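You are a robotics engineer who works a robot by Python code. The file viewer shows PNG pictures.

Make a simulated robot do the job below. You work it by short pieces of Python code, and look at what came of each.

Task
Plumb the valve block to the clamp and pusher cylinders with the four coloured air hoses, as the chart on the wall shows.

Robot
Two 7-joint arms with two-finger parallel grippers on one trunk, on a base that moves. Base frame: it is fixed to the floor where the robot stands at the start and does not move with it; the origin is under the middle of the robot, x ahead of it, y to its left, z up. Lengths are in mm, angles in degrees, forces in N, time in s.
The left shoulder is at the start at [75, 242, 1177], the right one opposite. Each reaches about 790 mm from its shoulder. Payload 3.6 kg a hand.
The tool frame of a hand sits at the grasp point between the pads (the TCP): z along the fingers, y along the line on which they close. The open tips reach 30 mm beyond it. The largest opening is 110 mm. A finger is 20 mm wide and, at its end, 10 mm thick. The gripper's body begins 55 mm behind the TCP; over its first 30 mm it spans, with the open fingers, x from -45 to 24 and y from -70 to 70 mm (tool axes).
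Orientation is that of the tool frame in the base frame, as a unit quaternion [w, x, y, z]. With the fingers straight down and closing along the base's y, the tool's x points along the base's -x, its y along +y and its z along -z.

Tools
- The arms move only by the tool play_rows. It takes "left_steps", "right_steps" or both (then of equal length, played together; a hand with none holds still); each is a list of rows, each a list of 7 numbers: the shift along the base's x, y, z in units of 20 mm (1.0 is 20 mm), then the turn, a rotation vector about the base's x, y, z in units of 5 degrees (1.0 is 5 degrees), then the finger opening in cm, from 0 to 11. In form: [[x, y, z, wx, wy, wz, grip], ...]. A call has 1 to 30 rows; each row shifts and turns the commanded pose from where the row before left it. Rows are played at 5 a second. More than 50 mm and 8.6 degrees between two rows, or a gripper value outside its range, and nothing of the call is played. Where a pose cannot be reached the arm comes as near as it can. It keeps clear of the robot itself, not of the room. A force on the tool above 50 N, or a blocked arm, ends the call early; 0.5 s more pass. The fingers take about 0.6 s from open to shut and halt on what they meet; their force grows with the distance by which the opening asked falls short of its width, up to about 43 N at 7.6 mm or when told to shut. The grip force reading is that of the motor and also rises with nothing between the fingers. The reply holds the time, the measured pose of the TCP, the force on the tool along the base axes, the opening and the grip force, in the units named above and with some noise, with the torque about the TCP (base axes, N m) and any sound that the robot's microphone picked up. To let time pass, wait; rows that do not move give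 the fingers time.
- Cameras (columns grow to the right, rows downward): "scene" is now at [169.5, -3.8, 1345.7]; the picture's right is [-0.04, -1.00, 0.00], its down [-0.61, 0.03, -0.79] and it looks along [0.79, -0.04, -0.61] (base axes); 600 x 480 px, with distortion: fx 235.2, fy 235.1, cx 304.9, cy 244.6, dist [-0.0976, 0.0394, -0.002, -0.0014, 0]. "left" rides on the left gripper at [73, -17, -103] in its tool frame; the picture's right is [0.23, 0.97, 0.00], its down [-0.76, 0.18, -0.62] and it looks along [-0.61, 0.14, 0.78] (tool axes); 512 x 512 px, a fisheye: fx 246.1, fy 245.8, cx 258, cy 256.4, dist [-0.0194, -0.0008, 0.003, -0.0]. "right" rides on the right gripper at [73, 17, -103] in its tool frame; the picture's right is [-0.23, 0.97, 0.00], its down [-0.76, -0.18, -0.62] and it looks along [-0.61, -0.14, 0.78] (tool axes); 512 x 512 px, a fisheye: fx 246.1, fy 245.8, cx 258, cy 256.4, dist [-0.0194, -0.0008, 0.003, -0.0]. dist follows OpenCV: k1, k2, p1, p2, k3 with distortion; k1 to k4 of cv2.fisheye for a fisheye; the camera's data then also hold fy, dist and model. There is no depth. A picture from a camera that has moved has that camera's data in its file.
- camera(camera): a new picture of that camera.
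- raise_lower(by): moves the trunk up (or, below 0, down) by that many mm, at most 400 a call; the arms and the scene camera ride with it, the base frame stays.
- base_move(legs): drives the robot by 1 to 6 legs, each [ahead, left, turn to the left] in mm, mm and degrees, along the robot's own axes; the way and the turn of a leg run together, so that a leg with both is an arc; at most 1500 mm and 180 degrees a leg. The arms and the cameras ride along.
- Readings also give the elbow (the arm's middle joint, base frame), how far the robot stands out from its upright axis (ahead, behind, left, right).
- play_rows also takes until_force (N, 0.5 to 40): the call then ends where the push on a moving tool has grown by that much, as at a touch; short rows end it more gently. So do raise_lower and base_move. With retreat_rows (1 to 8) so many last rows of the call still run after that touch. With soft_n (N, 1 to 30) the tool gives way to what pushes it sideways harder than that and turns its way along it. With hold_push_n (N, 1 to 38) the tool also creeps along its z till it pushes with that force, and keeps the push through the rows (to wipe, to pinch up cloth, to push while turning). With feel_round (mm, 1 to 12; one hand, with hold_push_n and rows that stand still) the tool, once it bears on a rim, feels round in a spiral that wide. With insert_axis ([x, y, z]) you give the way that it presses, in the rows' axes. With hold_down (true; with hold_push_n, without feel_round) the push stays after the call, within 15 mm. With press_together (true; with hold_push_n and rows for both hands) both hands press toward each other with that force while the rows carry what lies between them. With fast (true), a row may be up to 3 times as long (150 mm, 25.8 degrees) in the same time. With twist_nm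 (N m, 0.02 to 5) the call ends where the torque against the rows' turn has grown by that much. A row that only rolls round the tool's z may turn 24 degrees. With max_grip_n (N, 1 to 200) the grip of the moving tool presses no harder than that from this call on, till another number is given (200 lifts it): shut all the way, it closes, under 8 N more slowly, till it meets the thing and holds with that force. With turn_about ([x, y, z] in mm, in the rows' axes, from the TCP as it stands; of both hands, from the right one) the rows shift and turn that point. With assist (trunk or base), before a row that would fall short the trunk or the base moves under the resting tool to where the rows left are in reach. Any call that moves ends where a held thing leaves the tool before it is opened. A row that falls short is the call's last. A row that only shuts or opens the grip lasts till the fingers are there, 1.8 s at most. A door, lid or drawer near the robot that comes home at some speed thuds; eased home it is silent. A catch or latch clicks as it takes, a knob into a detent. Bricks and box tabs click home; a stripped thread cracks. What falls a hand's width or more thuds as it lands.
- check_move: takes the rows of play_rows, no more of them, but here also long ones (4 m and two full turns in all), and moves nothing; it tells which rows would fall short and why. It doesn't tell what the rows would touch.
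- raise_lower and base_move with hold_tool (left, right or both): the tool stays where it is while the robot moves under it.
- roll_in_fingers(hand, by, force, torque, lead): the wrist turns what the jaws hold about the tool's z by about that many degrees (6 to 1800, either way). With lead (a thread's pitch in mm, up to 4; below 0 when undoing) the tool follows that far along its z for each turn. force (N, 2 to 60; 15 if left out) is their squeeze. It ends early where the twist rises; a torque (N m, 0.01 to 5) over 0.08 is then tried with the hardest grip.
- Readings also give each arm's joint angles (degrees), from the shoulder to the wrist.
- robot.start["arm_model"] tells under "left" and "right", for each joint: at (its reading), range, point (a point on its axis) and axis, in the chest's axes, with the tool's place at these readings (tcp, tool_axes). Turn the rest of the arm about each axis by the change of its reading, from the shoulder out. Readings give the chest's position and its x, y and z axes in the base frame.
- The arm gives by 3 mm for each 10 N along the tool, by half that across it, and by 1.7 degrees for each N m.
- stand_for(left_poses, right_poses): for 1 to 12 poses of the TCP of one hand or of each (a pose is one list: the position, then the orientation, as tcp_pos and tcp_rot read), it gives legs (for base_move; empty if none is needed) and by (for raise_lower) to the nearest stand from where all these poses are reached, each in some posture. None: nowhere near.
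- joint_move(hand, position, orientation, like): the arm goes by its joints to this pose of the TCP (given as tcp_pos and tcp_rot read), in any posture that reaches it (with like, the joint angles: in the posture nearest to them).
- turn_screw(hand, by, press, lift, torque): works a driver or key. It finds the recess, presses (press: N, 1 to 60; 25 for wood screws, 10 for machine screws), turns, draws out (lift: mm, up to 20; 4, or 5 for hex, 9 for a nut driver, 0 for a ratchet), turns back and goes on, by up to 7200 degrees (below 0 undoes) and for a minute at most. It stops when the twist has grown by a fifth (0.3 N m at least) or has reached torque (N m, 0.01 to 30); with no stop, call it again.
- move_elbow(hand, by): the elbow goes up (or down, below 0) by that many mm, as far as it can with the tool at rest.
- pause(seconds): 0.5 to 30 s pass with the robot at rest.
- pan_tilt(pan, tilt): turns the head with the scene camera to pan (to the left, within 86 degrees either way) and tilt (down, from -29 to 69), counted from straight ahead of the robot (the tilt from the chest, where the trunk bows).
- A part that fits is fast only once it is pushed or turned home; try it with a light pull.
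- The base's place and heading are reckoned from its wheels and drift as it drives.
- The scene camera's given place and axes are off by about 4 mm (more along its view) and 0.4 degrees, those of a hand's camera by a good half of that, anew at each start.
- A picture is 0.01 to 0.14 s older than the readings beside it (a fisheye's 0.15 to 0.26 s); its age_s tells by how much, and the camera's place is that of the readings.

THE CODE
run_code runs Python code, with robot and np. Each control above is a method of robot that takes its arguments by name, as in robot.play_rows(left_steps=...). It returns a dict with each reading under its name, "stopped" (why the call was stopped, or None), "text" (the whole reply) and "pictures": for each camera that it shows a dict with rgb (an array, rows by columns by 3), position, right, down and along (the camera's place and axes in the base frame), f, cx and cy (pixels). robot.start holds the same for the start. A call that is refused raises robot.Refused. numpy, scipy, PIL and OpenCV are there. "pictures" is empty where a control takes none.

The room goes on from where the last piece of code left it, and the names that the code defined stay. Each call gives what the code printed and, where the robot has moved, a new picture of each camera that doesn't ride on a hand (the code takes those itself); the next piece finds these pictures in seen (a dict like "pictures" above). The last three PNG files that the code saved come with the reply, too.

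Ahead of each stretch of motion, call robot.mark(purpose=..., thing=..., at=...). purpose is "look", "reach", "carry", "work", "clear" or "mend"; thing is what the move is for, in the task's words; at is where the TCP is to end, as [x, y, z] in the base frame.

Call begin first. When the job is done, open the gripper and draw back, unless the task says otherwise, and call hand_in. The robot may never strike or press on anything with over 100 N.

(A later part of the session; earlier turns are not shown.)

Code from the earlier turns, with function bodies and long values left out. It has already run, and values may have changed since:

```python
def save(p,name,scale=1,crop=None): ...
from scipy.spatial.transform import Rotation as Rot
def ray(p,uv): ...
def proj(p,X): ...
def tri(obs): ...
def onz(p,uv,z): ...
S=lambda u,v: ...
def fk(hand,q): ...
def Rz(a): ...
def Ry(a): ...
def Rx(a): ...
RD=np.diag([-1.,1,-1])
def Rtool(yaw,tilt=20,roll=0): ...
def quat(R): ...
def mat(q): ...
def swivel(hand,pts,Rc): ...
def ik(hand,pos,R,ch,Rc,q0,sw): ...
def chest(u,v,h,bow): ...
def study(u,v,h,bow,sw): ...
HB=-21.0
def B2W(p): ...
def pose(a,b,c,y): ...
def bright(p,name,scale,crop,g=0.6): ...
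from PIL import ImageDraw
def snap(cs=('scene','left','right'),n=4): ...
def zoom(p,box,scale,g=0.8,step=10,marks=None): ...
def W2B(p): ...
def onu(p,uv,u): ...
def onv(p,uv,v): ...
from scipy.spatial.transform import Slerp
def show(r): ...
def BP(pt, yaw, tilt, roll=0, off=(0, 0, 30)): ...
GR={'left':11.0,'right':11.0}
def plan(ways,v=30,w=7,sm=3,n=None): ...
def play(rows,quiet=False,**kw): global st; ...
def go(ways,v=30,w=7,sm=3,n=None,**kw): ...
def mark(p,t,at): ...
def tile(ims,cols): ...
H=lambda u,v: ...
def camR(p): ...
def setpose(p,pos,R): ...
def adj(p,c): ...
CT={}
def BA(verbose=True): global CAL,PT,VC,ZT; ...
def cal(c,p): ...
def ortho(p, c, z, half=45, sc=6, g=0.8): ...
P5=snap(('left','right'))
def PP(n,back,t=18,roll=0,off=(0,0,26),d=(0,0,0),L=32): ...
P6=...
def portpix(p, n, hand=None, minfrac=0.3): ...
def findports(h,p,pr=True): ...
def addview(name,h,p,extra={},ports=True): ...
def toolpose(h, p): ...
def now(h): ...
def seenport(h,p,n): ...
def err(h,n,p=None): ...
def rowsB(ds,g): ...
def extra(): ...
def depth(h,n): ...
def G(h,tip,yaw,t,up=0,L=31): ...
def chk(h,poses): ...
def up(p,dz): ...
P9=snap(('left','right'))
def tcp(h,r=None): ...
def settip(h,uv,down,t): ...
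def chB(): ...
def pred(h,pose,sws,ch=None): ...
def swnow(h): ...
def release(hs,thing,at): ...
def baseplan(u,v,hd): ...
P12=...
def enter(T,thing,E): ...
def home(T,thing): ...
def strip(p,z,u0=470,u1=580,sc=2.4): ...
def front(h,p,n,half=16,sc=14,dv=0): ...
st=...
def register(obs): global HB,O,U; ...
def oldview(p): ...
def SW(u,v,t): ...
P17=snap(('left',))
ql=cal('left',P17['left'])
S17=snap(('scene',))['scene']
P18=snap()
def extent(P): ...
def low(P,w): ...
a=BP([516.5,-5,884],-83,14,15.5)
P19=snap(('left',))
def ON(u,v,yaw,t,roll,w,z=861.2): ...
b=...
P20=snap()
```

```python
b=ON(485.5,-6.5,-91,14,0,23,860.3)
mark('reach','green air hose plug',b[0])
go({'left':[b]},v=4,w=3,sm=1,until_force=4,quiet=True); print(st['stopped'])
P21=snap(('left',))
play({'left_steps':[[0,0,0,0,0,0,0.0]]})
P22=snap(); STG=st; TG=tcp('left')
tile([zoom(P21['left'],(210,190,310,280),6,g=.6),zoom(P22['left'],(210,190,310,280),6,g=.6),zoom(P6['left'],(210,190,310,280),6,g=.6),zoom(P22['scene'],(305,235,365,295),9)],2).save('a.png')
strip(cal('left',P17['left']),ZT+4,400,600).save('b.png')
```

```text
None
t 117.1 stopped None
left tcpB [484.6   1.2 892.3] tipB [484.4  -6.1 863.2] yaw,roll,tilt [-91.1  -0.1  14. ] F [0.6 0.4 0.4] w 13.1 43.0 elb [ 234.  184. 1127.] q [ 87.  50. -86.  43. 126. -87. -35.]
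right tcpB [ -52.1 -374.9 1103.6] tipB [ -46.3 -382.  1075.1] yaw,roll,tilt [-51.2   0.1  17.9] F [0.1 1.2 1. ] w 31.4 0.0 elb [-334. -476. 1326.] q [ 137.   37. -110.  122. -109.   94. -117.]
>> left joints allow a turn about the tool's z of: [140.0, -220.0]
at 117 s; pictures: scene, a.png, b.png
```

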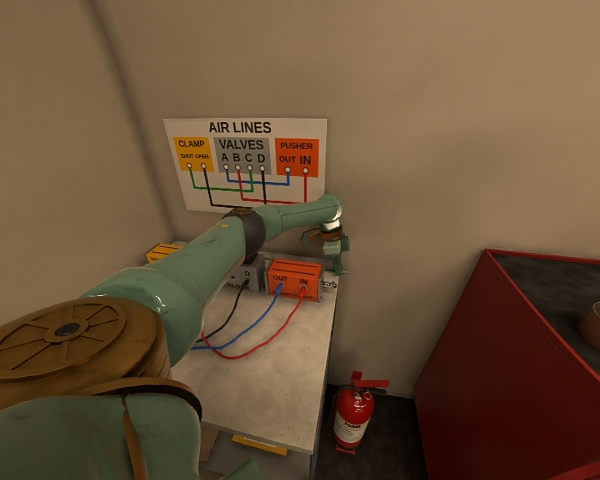

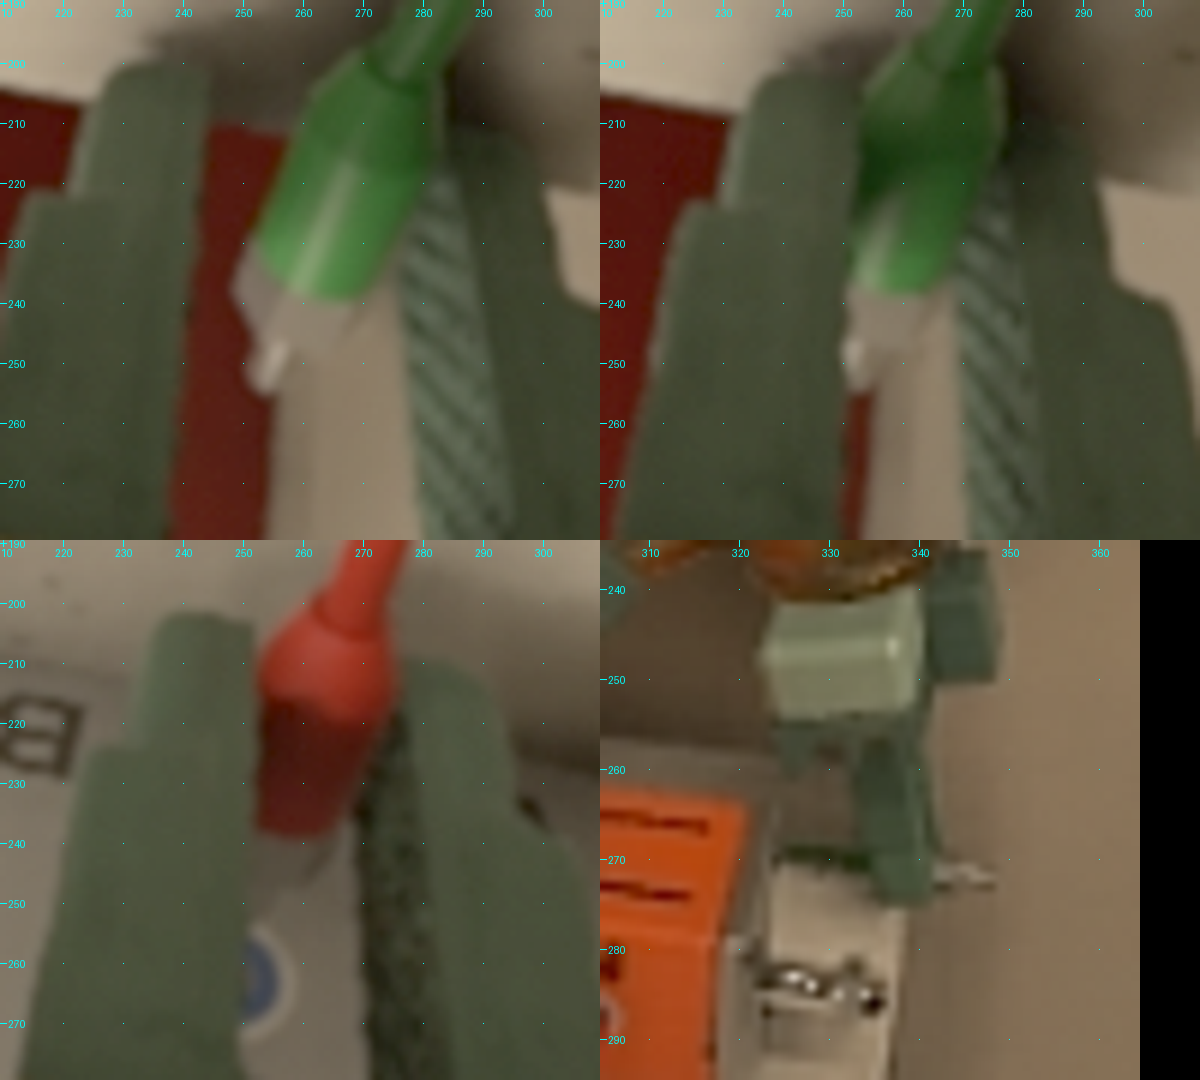

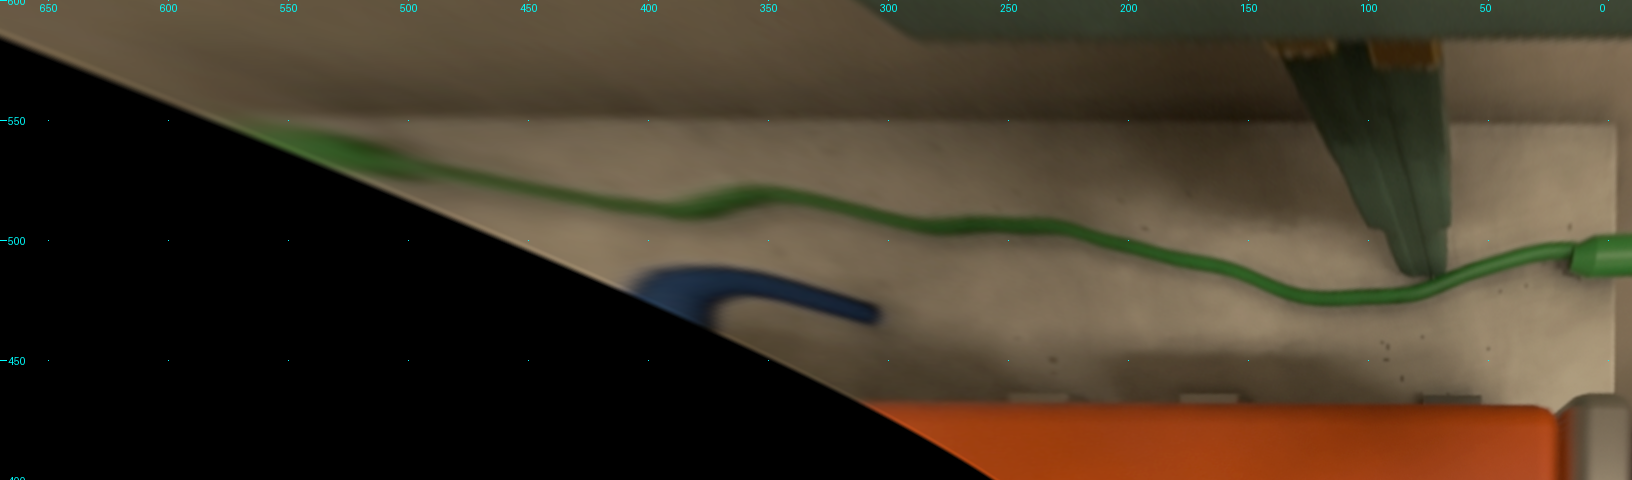

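```python
wps=[BP([484,25,920],-91,22),BP([482,120,1140],-55,52),BP([480,175,1370],-15,78),BP([475,175,1550],0,85)]
rows=plan({'left':wps},v=28,n=30)
p,R=tcp('left'); ex=[]
for r_ in rows['left_steps']:
    p=p+20*np.array(r_[:3]); R=Rot.from_rotvec(np.radians(5*np.array(r_[3:6]))).as_matrix()@R; ex.append(extent((p,R)))
print(np.array(ex)); print(chk('left',wps+[BP([310,175,1550],0,85)]))
if max(ex)<546:
    mark('carry','green air hose out from behind the blocks',wps[-1][0])
    if go({'left':wps},v=28,n=30) is not None:
        P23=snap(); save(P23['scene'],'a.png',3,(150,0,400,380)); save(P23['left'],'l.png',1.5)
```

```text
[539.2 539.2 538.9 537.2 536.1 534.  531.3 528.  524.2 519.9 515.2 509.9 503.4 495.7 486.9 477.6 468.1 458.4 448.7 438.9 429.9 422.6 417.  412.7 408.5 404.3
 400.2 396.9 395.  394.2]
every row is in reach
t 123.7 stopped None
left tcpB [ 448.2  173.5 1553. ] tipB [ 478.1  173.5 1550.4] yaw,roll,tilt [ 0.1 -0.1 85. ] F [-0.2 -0.4  0.4] w 13.1 42.9 elb [ 196.  252. 1298.] q [ 136.   57.  -53.   72.   62. -106.   52.]
right tcpB [ -52.2 -374.7 1103.7] tipB [ -46.3 -381.8 1075.2] yaw,roll,tilt [-51.2   0.1  17.9] F [ 0.4 -0.3 -0.1] w 31.4 0.1 elb [-336. -476. 1329.] q [ 137.   37. -110.  122. -109.   94. -117.]
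>> left joints allow a turn about the tool's z of: [230.0, -200.0]
at 124 s; pictures: scene, a.png, l.png
```

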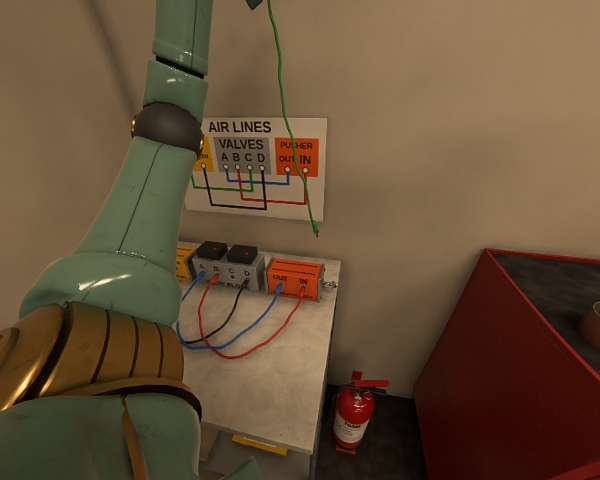

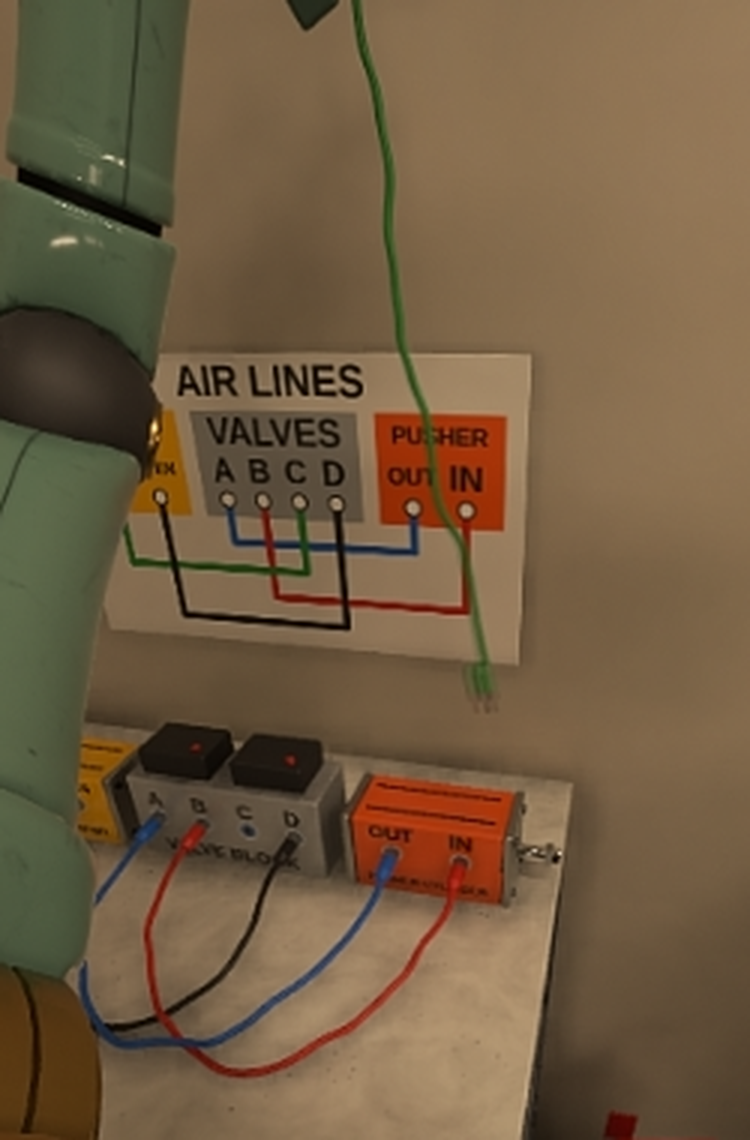

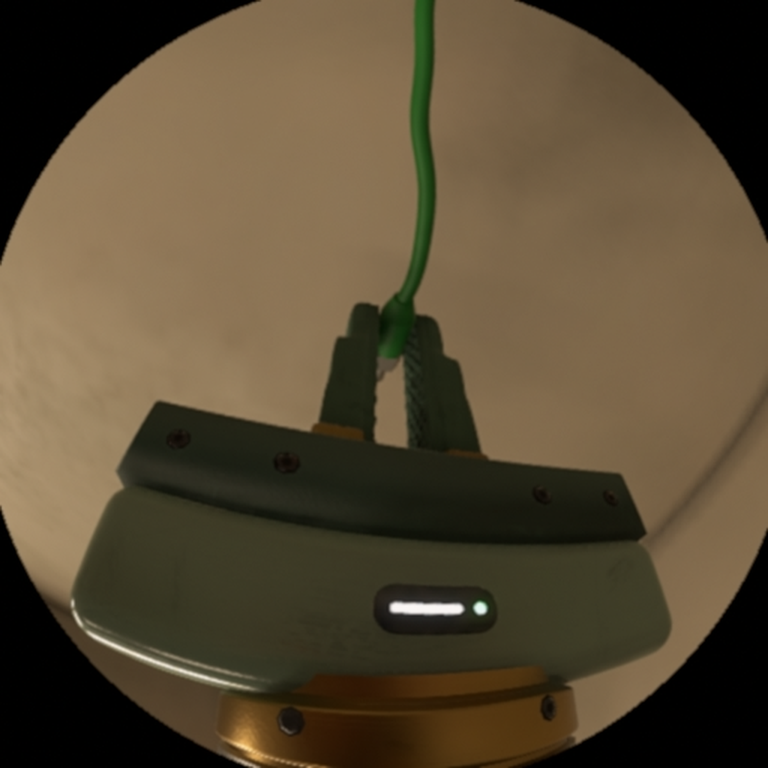

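```python
b=BP([300,190,1548],0,85)
mark('carry','green air hose',b[0])
go({'left':[BP([420,170,1585],0,85),BP([345,175,1585],0,85),b]},v=28,sm=7)
legs,inv=baseplan(-268,70,18); print(legs, W2B(B2W([-268,70,0])+Rz(legs[0][2])@(tcp('right')[0]-np.r_[st['robot x, y, heading'][:2],0])))
if not st['stopped']:
    # first turn past the wheel's widest point, then close in
    x,y,h=st['robot x, y, heading']; t=B2W([-268,70,0]); th1=30.; th2=HB+18-h-th1
    m=B2W([-293,48,0]); d1=Rz(-h-th1/2)@(m-[x,y,0]); d2=Rz(-h-th1-th2/2)@(t-m)
    st=robot.base_move(legs=[[float(d1[0]),float(d1[1]),th1],[float(d2[0]),float(d2[1]),float(th2)]],hold_tool='left'); show(st); print(st['robot x, y, heading'],chB()[0])
    st=robot.pan_tilt(pan=5,tilt=28)
    P24=snap(('scene',),1); q=cal('scene',P24['scene']); ns=['C','SHUT','led1','led2','chartBL','chartG','chartK','tFL','cl1','cl2']
    zoom(q,(190,170,390,330),7,marks=proj(q,[B2W(PT[n]) for n in ns])).save('b.png')
```

```text
t 127.3 stopped None
left tcpB [ 269.4  191.  1551.2] tipB [ 299.3  190.8 1548.7] yaw,roll,tilt [-0.3 -0.  85.2] F [-0.2  0.  -1.3] w 13.5 42.6 elb [ 167.  297. 1313.] q [ 150.   62.  -57.  101.  109. -158.   96.]
right tcpB [ -52.2 -374.9 1103.7] tipB [ -46.4 -382.1 1075.2] yaw,roll,tilt [-51.2   0.1  17.9] F [ 1.1 -0.1 -0.6] w 31.4 0.0 elb [-336. -476. 1329.] q [ 137.   37. -110.  122. -109.   94. -117.]
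>> left joints allow a turn about the tool's z of: [270.0, -80.0]
[[13.65463899192739, 51.58586484143454, 58.799055573966825]] [ 196.1   70.2 1104.1]
t 136.4 stopped None
left tcpB [ 267.4  200.6 1551.5] tipB [ 297.2  201.  1548.9] yaw,roll,tilt [ 0.7 -0.2 85.1] F [ 1.  -0.3 -1. ] w 13.6 42.8 elb [ -29.  375. 1365.] q [133.  -2. -53.  62.  70. -92.  71.]
right tcpB [ 196.1   74.9 1103.9] tipB [ 205.2   76.2 1075.4] yaw,roll,tilt [ 8.2  0.1 17.9] F [-0.3 -0.3 -0.2] w 31.4 0.0 elb [ 140. -224. 1326.] q [ 137.   37. -110.  122. -109.   94. -117.]
[227.1, -3.6, -3.2] [-212.9   88.9 1173.8]
at 138 s; pictures: scene, b.png
```

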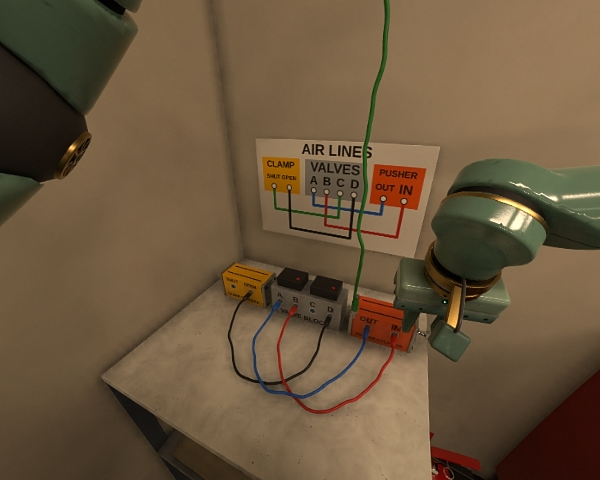

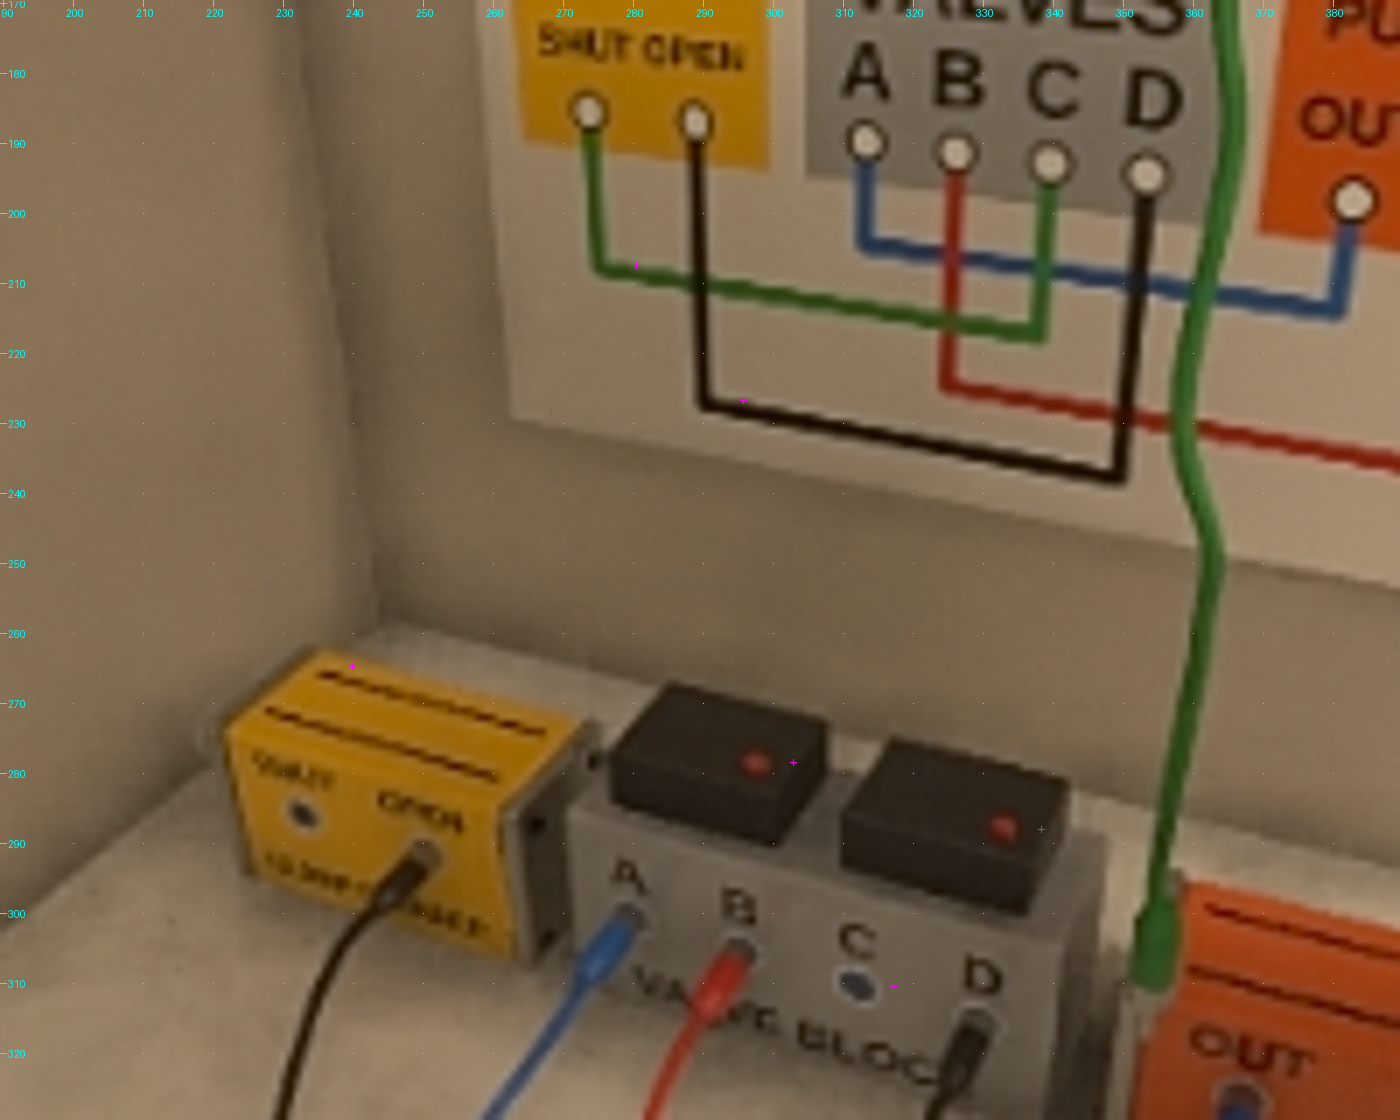

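```python
import time
fr=[]
for i in range(5):
    fr.append(snap(('scene','right'),1)); time.sleep(.2)
P25=snap()
tile([zoom(f['scene'],(335,280,375,325),7) for f in fr]+[zoom(P25['scene'],(335,280,375,325),7),zoom(P25['left'],(235,190,291,262),5,g=.6),zoom(P22['left'],(235,190,291,262),5,g=.6)],4).save('a.png')
save(P25['right'],'r.png',2)
qs=cal('scene',P24['scene'])
register([(qs,dict(C=(311.9,310.3),SHUT=(232.9,285.9),led1=(297.6,278.4),led2=(332.9,287.8),chartK=(290.2,227.1),chartG=(275.2,207.8),cl1=(227.3,271),cl2=(234.5,265.7),tFL=(101.3,377.3)))])
show(st); print(chB()[0])
```

```text
[ 452.5 -170.5  -20.6] [0.6, -0.0, -0.0, 0.2, 0.2, 0.0, 0.4, -0.2, -0.0, -0.3, -0.5, -0.2, 0.1, 0.3, -0.0, -0.1, -0.9, -0.7]
t 137.9 stopped None
left tcpB [ 269.1  191.3 1551.6] tipB [ 299.  191. 1549.] yaw,roll,tilt [-0.7 -0.2 85.1] F [-0.5  0.4 -0.9] w 13.6 43.5 elb [ -23.  372. 1365.] q [133.  -2. -53.  62.  70. -92.  71.]
right tcpB [ 194.8   67.1 1104. ] tipB [ 204.    68.2 1075.5] yaw,roll,tilt [ 6.8  0.1 17.9] F [ 0.7 -0.1 -0.1] w 31.4 0.0 elb [ 132. -231. 1326.] q [ 137.   37. -110.  122. -109.   94. -117.]
[-213.7   90.9 1173.8]
at 139 s; pictures: a.png, r.png
```

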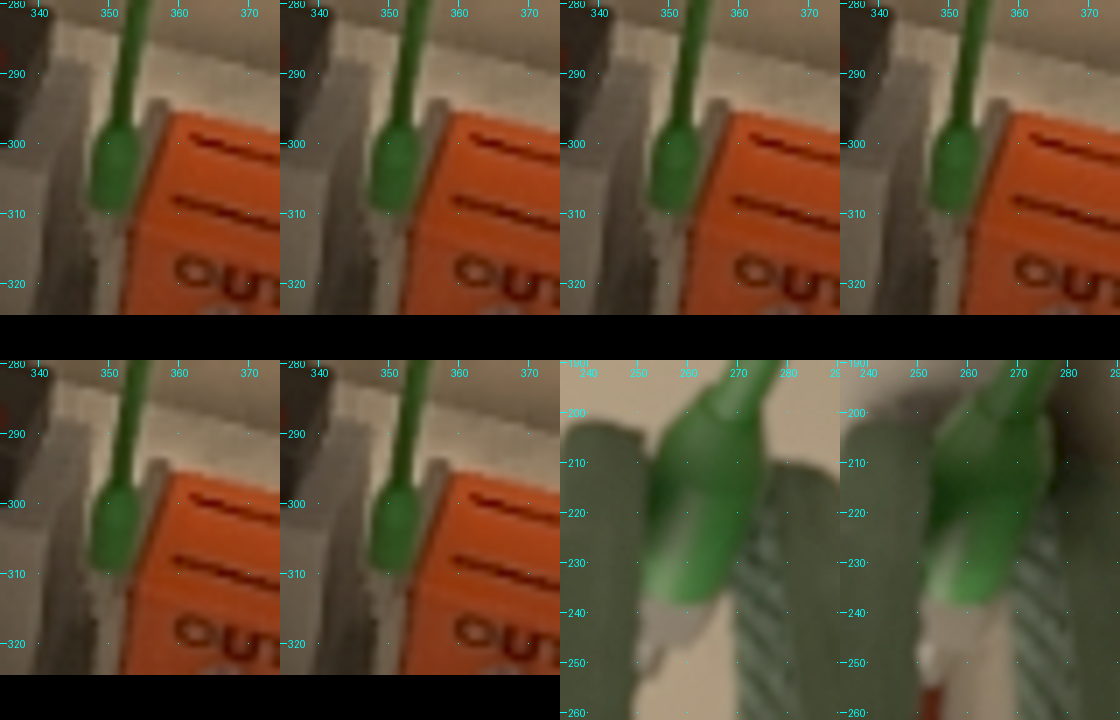

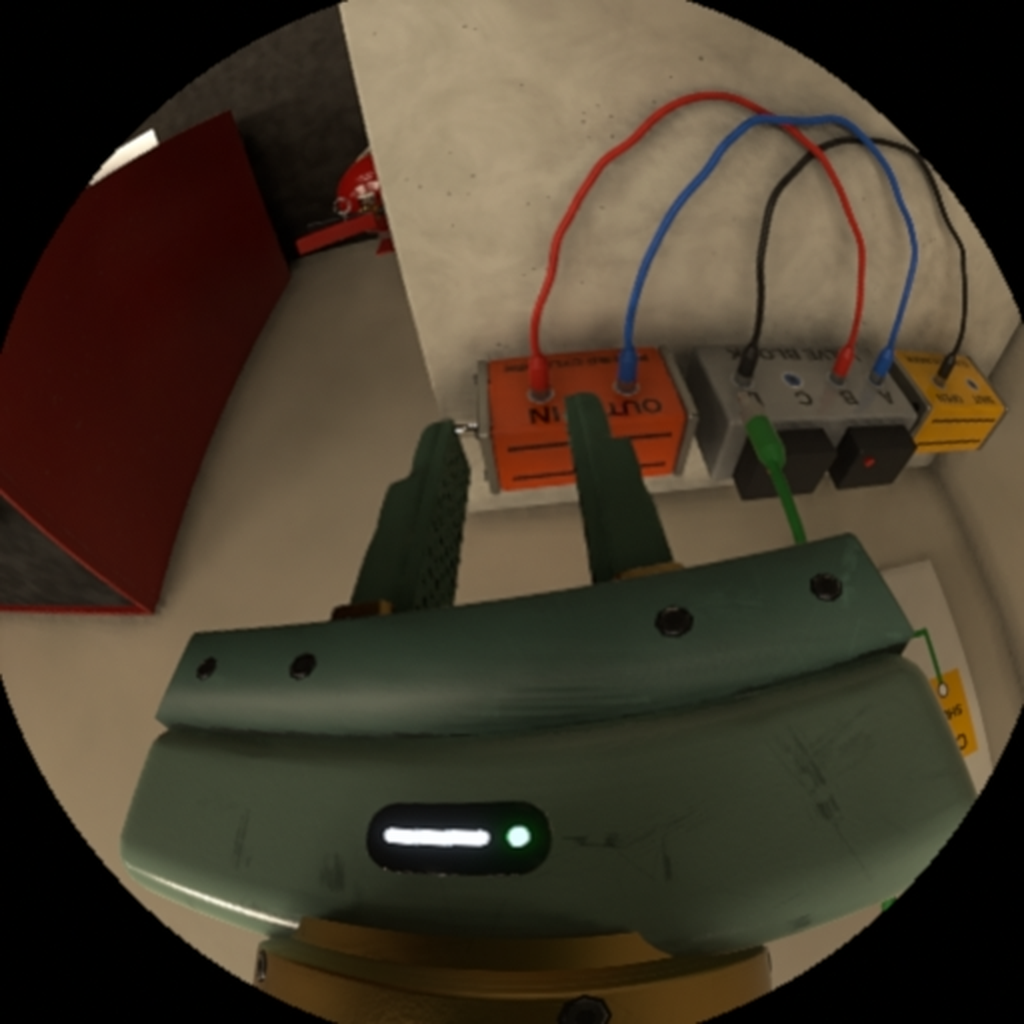

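```python
qs=cal('scene',P25['scene']); qr=cal('right',P25['right'])
for a_,b_ in (((351.7,297.3),H(777,469)),((350.2,308.7),H(758,424))):
    X,e=tri([(qs,a_),(qr,b_)]); print(W2B(X),e)
a=BP([280,140,1040],-90,-66)
print(chk('right',[a,BP([280,203,1018],-90,-66)]))
mark('reach','green air hose, free plug',a[0])
if go({'right':[(*a,4.5)]}) is not None:
    fr=[]
    for i in range(6):
        fr.append(snap(('scene','right'),1)); time.sleep(.15)
    P26=snap()
    tile([zoom(f['scene'],(335,280,375,325),5) for f in fr]+[zoom(f['right'],(220,170,300,260),2,step=20) for f in fr],6).save('a.png')
    tile([zoom(P26['scene'],(325,275,385,335),11),zoom(P26['right'],(205,160,315,270),6)],2).save('b.png'); save(P26['right'],'r.png',1.5)
```

```text
[ 262.   182.8 1053.5] [array([ 0.2, -0.6]), array([ 0.1, -1.3])]
[ 259.5  182.4 1027. ] [array([ 0.2, -0.8]), array([-0.1, -1.6])]
every row is in reach
t 143.4 stopped None
left tcpB [ 269.   191.3 1551.6] tipB [ 298.9  191.  1549. ] yaw,roll,tilt [-0.6 -0.3 85.1] F [-0.5  0.2 -0.6] w 13.6 43.0 elb [ -23.  372. 1365.] q [133.  -2. -53.  63.  69. -92.  71.]
right tcpB [ 278.7  111.1 1051.8] tipB [ 278.8  138.5 1039.6] yaw,roll,tilt [-90.1   0.1 -66. ] F [ 0.2 -1.1  0.3] w 43.4 0.1 elb [ 132. -313. 1140.] q [ 89.  57. -85. 105. -61.  38. -60.]
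>> right joints allow a turn about the tool's z of: [300.0, -120.0]
at 143 s; pictures: scene, a.png, b.png, r.png
```

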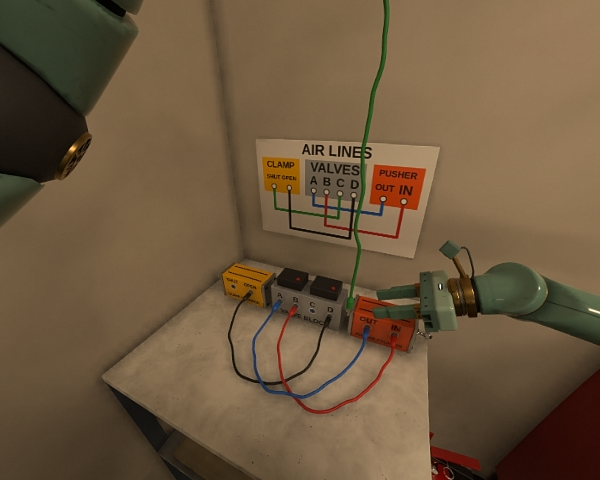

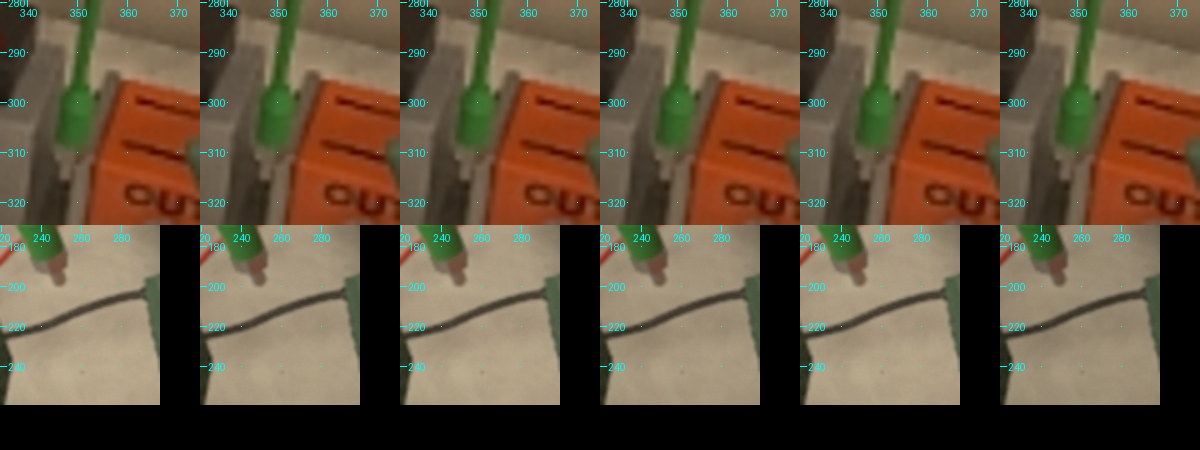

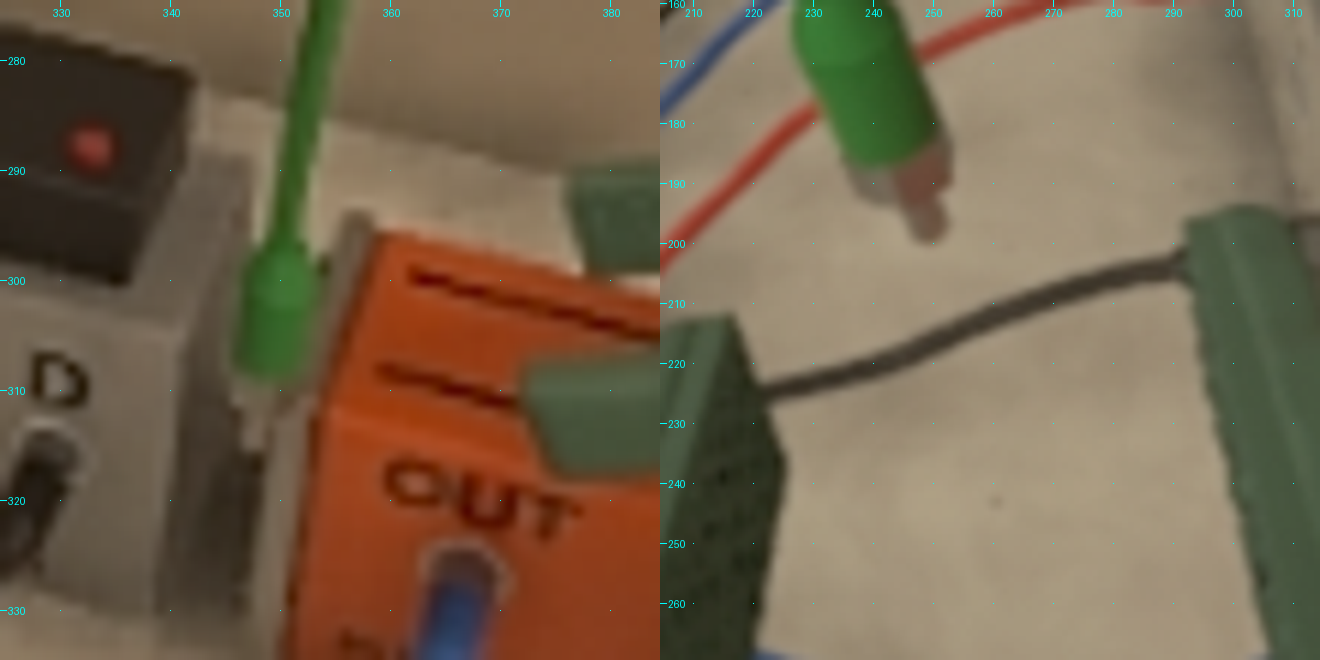

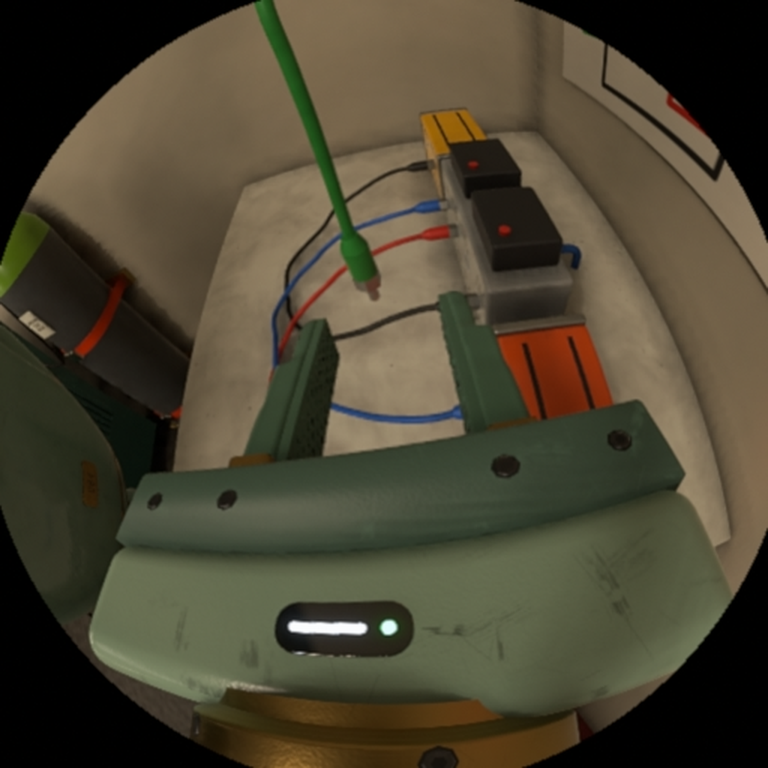

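```python
qs=cal('scene',P26['scene']); qr=cal('right',P26['right'])
Xs=[]
for a_,b_ in (((347.4,315.0),(249.3,197.6)),((350.4,296.7),(232.3,156.3))):
    X,e=tri([(qs,a_),(qr,b_)]); print(W2B(X),e); Xs.append(W2B(X))
ax=Xs[0]-Xs[1]; print(np.linalg.norm(ax),np.degrees(ax/np.linalg.norm(ax)))
PROF=[(0,2.7),(14,2.7),(14,7.2),(24,6.75),(44,6.75),(54,3.8)]
def rings(tip,ax):
    ax=ax/np.linalg.norm(ax); e1=np.cross(ax,[.3,1,.2]); e1/=np.linalg.norm(e1); e2=np.cross(ax,e1); an=np.linspace(0,2*np.pi,41)
    return [tip-ax*s+r*(np.outer(np.cos(an),e1)+np.outer(np.sin(an),e2)) for s,r in PROF]
def overlay(p,q,tip,ax,box,sc):
    im=zoom(p,box,sc,g=.6); d=ImageDraw.Draw(im)
    for rg in rings(tip,ax):
        uv=(proj(q,rg)-box[:2]+.5)*sc
        for x,y in uv: d.point([x,y],fill='white')
    return im
tile([overlay(qr,qr,B2W(Xs[0]),Rz(HB)@ax,(210,140,275,210),10),overlay(qs,qs,B2W(Xs[0]),Rz(HB)@ax,(333,288,365,323),20)],2).save('a.png')
def inhand(h,p,down,fwd,t):
    t=np.radians(t); dn=np.array([np.sin(t),0,np.cos(t)]); fw=np.array([-np.cos(t),0,np.sin(t)])
    return overlay(p,cal(h,CT[h]),dn*down+fw*fwd,fw,(235,188,285,262),8)
tile([inhand('right',P5['right'],26.4,40.5,18),inhand('right',P9['right'],25.4,41.2,23),inhand('left',P12['left'],25.7,41.9,20),inhand('left',P22['left'],26.4,38.5,14),inhand('left',P26['left'],26.4,39.5,16)],3).save('b.png')
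```

```text
[ 267.7  188.9 1001.1] [array([-0.6, -1. ]), array([-0.7,  2.5])]
[ 267.3  187.2 1050.2] [array([-0.3, -0.7]), array([-0.6,  2.1])]
49.18970819850682 [  0.4   2.1 -57.3]
at 143 s; pictures: a.png, b.png
```

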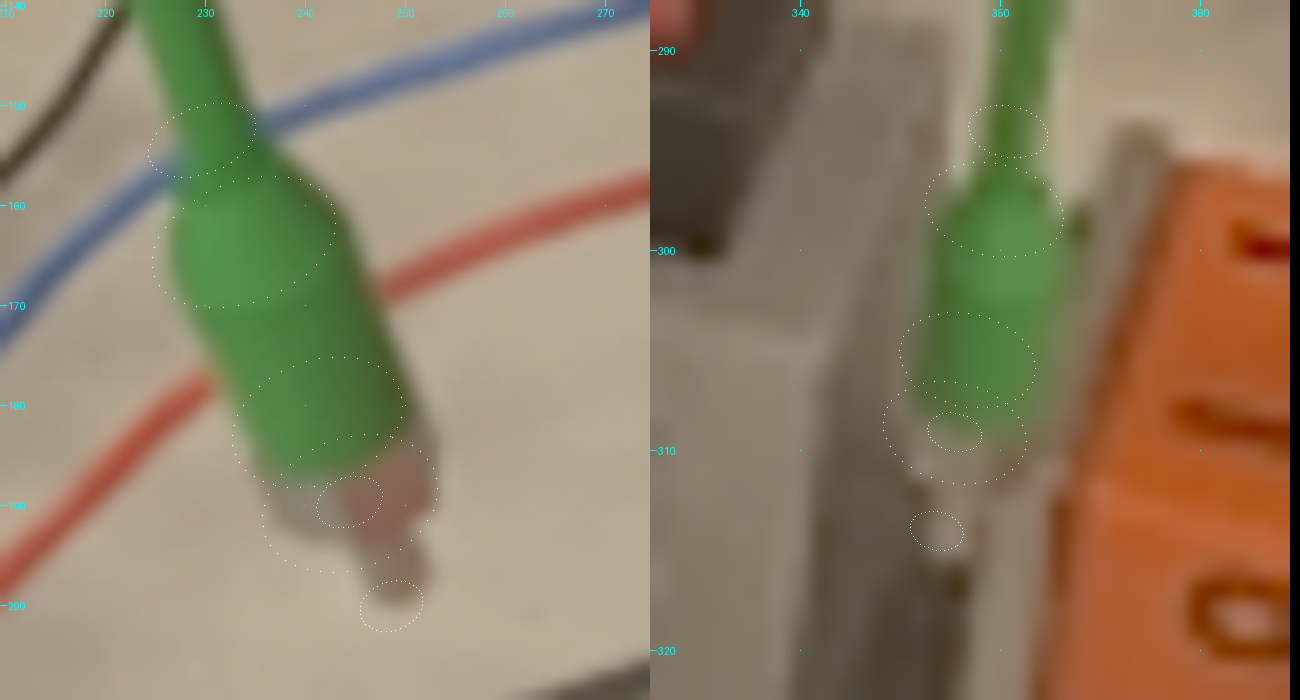

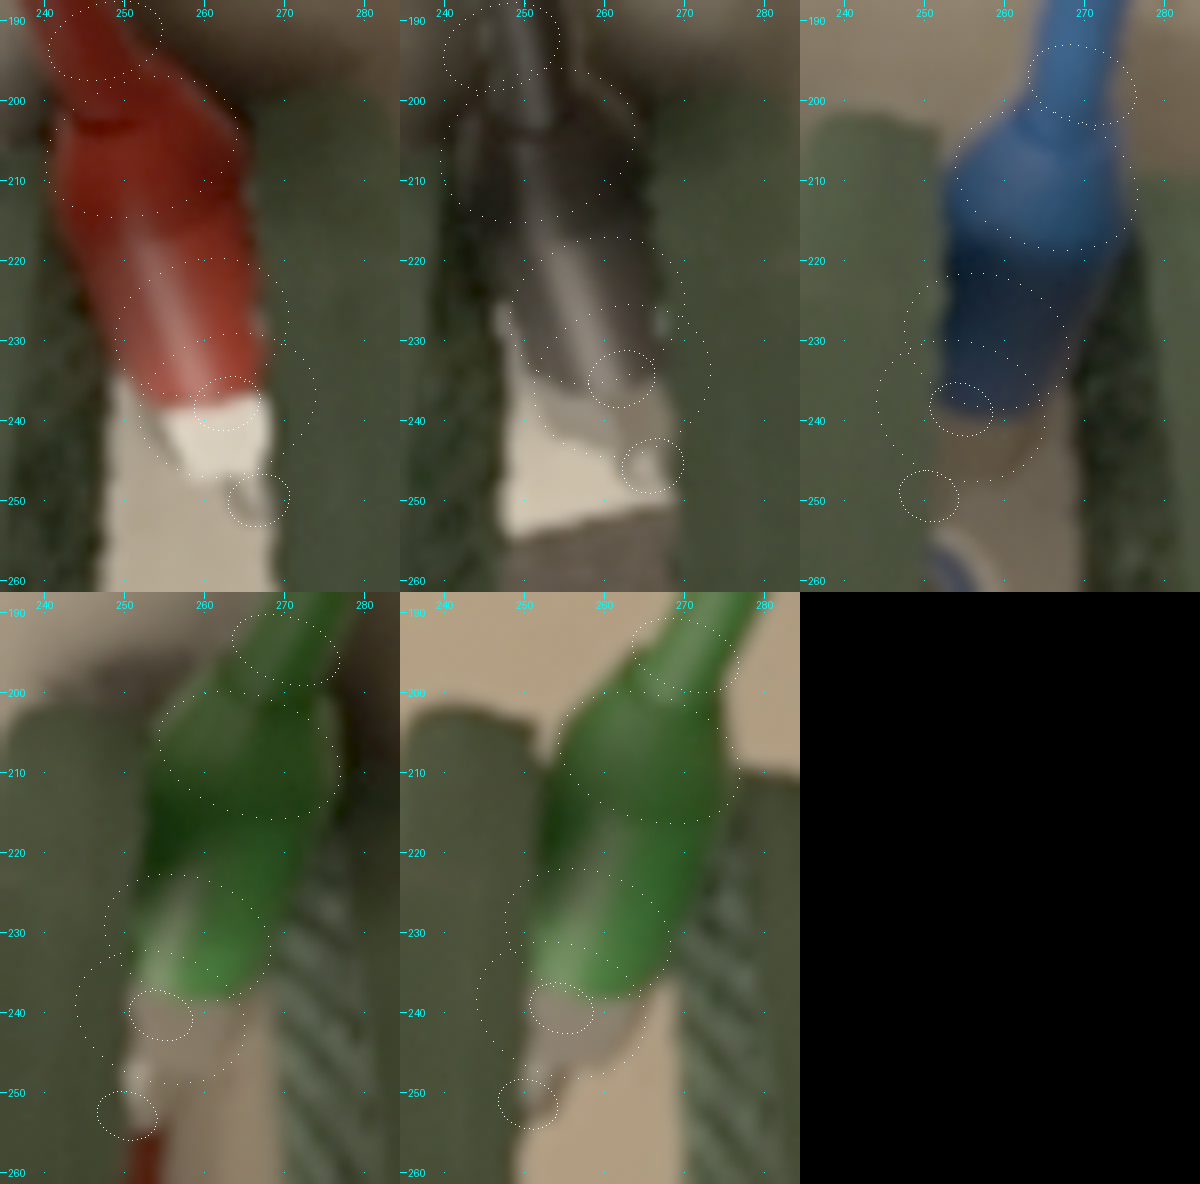

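```python
PROF=[(0,2.6),(14,2.6),(14,6.9),(23.5,6.75),(42.5,6.75),(50.5,3.5)]
a=BP([268,188.5,1034],-90,-70,off=(0,0,24))
mark('reach','green air hose, free plug',a[0])
go({'right':[(*BP([269,165,1038],-90,-69,off=(0,0,24)),4.4),(*a,3.0)]},v=12,sm=2)
P27=snap(('scene','right'),2)
tile([zoom(P27['scene'],(325,275,385,335),11),zoom(P27['right'],(205,170,315,280),6),inhand('right',P27['right'],24*.927,32+24*.375,22)],3).save('b.png')
```

```text
t 145.0 stopped None
left tcpB [ 269.2  191.3 1551.5] tipB [ 299.1  191.  1548.9] yaw,roll,tilt [-0.6 -0.3 85.1] F [-0.5 -0.1 -0.1] w 13.6 42.7 elb [ -23.  372. 1365.] q [133.  -2. -53.  63.  69. -92.  71.]
right tcpB [ 268.7  167.  1042.4] tipB [ 268.3  195.2 1032.1] yaw,roll,tilt [-89.4  -0.1 -69.9] F [-0.1 -1.   0.4] w 30.1 0.1 elb [ 152. -274. 1123.] q [ 86.  49. -85. 104. -62.  30. -56.]
>> right joints allow a turn about the tool's z of: [320.0, -120.0]
at 145 s; pictures: scene, b.png
```

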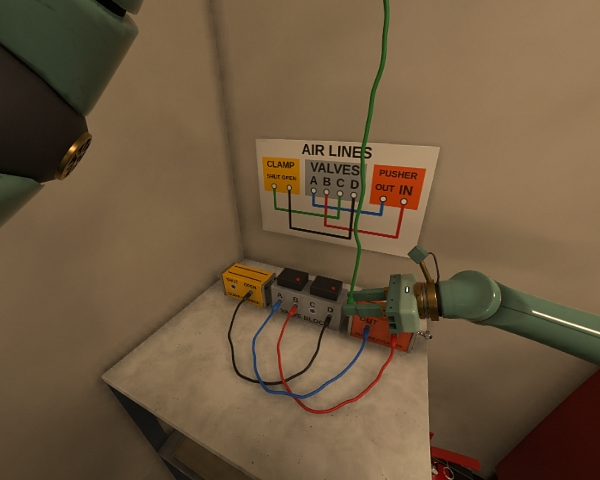

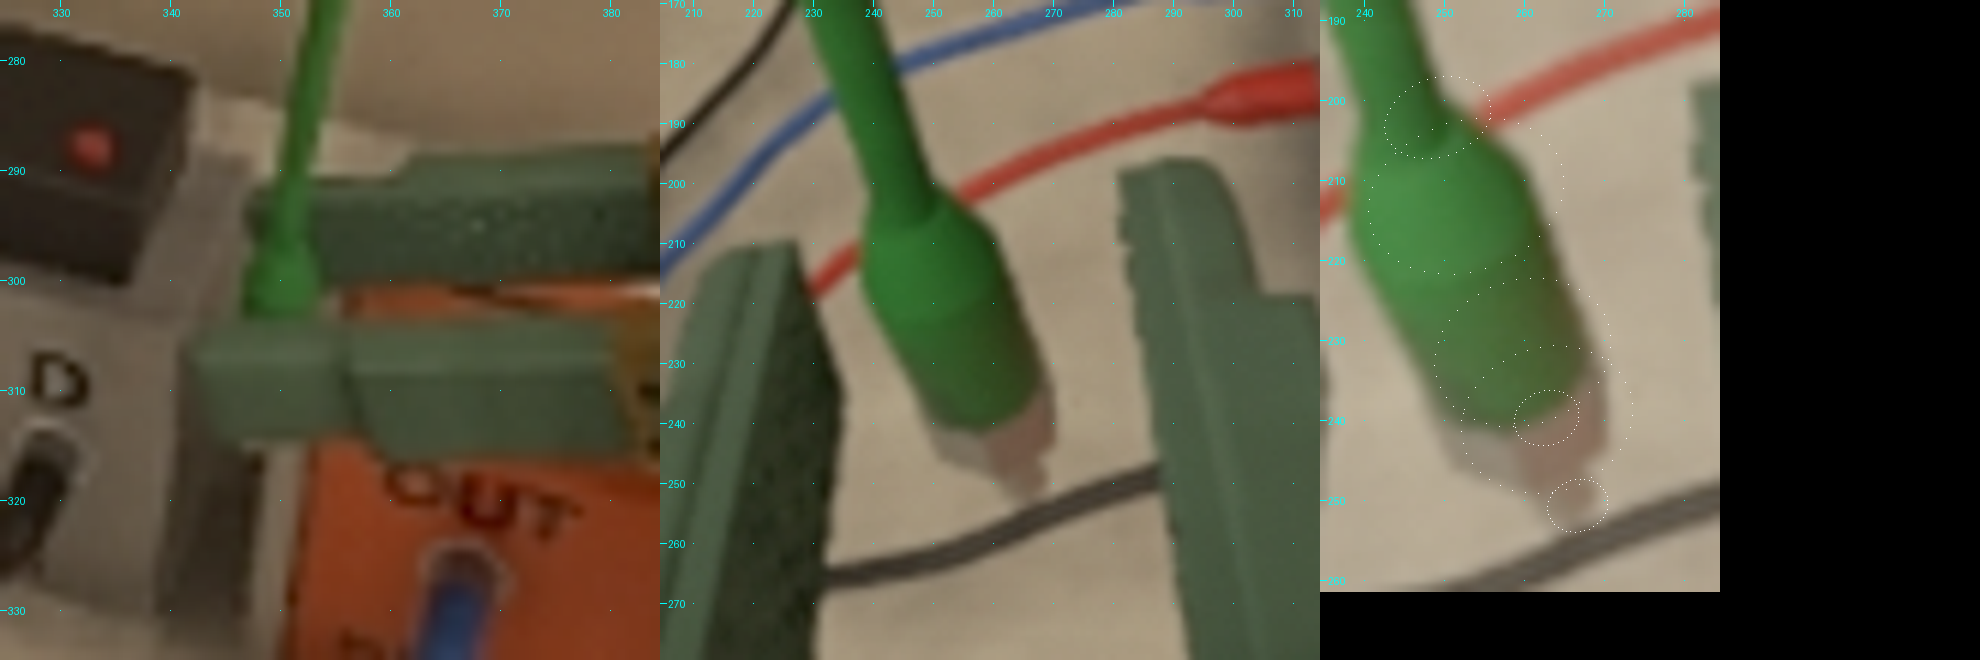

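```python
play({'right_steps':[[-0.05,0,0,0,0,0,2.0],[0,0,0,0,0,0,0.0]]})
P28=snap(('right',))
def RP(pt,pitch,roll,t=22):
    R=Rz(HB)@Ry(pitch)@Rx(roll)@Ry(-t)@RD; return B2W(pt)-R@np.array([0,0,30.]),R
def plansync(ways,v=28,w=7,sm=3):
    D={}
    for h,wp in ways.items():
        p,R=tcp(h); D[h]=(np.array([p]+[x[0] for x in wp]),Rot.from_matrix(np.array([R]+[x[1] for x in wp])))
    seg=np.max([np.maximum(np.linalg.norm(np.diff(ps,axis=0),axis=1)/v,np.degrees((Rs[1:]*Rs[:-1].inv()).magnitude())/w) for ps,Rs in D.values()],0)
    t=np.r_[0,np.cumsum(seg)]; N=int(np.ceil(t[-1]+sm)); t=t/t[-1]*(N-sm); out={}
    for h,(ps,Rs) in D.items():
        sl=Slerp(t,Rs); rows=[]; pp=ps[0]; Rp=Rs[0]
        for k in range(1,N+1):
            tt=np.clip(np.linspace(k-sm,k,21),0,t[-1]); p=np.array([np.interp(tt,t,ps[:,i]).mean() for i in range(3)]); R=sl(tt).mean()
            rows.append([float(x) for x in np.r_[(p-pp)/20,np.degrees((R*Rp.inv()).as_rotvec())/5,GR[h]]]); pp=p; Rp=R
        out[h+'_steps']=rows
    return out
ways={'left':[BP([300,370,1400],0,60),BP([300,520,1180],0,28),BP([293,548,965],0,15),PP('SHUT',14,15,d=(0,0,1))],
      'right':[RP([272,200,1035],60,80),RP([280,235,1015],10,45),RP([290,290.5,960],0,0),PP('C',14,22,off=(0,0,24))]}
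rows=plansync(ways,v=31); print(len(rows['left_steps']))
tr={h:tcp(h)[0]+20*np.cumsum(np.array(rows[h+'_steps'])[:,:3],0) for h in ways}; print(np.linalg.norm(tr['left']-tr['right'],axis=1))
c=robot.check_move(**{k:x[:30] for k,x in rows.items()})['text']; print(c)
if c.startswith('every') and 11<st['right_grip_width']<16:
    mark('carry','green air hose to clamp SHUT and valve C',ways['left'][-1][0])
    play(rows)
    P29=snap()
    tile([zoom(P29[h],(130,100,390,330),3,g=.6) for h in ('left','right')],2).save('a.png')
    tile([inhand('right',P28['right'],22.2,41,22),inhand('right',P29['right'],22.2,41,22),inhand('left',P29['left'],26.4,39,15)],3).save('b.png')
```

```text
t 145.7 stopped None
left tcpB [ 269.2  191.2 1551.5] tipB [ 299.   190.9 1548.9] yaw,roll,tilt [-0.6 -0.3 85.1] F [-0.2 -0.3 -0.1] w 13.6 42.9 elb [ -23.  372. 1365.] q [133.  -2. -53.  63.  69. -92.  71.]
right tcpB [ 267.4  165.  1041.5] tipB [ 267.1  193.2 1031.2] yaw,roll,tilt [-89.4  -0.1 -69.9] F [0.1 0.4 0.6] w 12.8 43.1 elb [ 153. -278. 1127.] q [ 86.  50. -85. 104. -62.  29. -56.]
>> right joints allow a turn about the tool's z of: [320.0, -120.0]
28
[506.  497.3 483.7 468.3 454.4 442.1 431.6 422.4 412.5 401.5 389.6 378.9 369.6 362.  356.1 351.9 346.9 338.1 325.1 309.7 295.4 282.6 271.4 263.4 259.  257.4
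 257.3 257.2]
every row is in reach
t 151.7 stopped None
left tcpB [289.4 547.9 933.8] tipB [297.2 547.8 904.8] yaw,roll,tilt [-0.6 -0.2 15.1] F [-1.1  0.2 -0.4] w 13.6 42.9 elb [ -49.  536. 1091.] q [  79.   30.  -58.   57.   94. -100.   33.]
right tcpB [286.2 291.4 931.3] tipB [297.5 291.5 903.5] yaw,roll,tilt [-0.2  0.3 22.1] F [ 0.3  0.3 -0.7] w 12.7 43.2 elb [ 141.   30. 1212.] q [ 110.  -10. -124.   61. -106.   74. -110.]
>> left joints allow a turn about the tool's z of: [200.0, -140.0]
>> right joints allow a turn about the tool's z of: [300.0, -60.0]
at 152 s; pictures: scene, a.png, b.png
```

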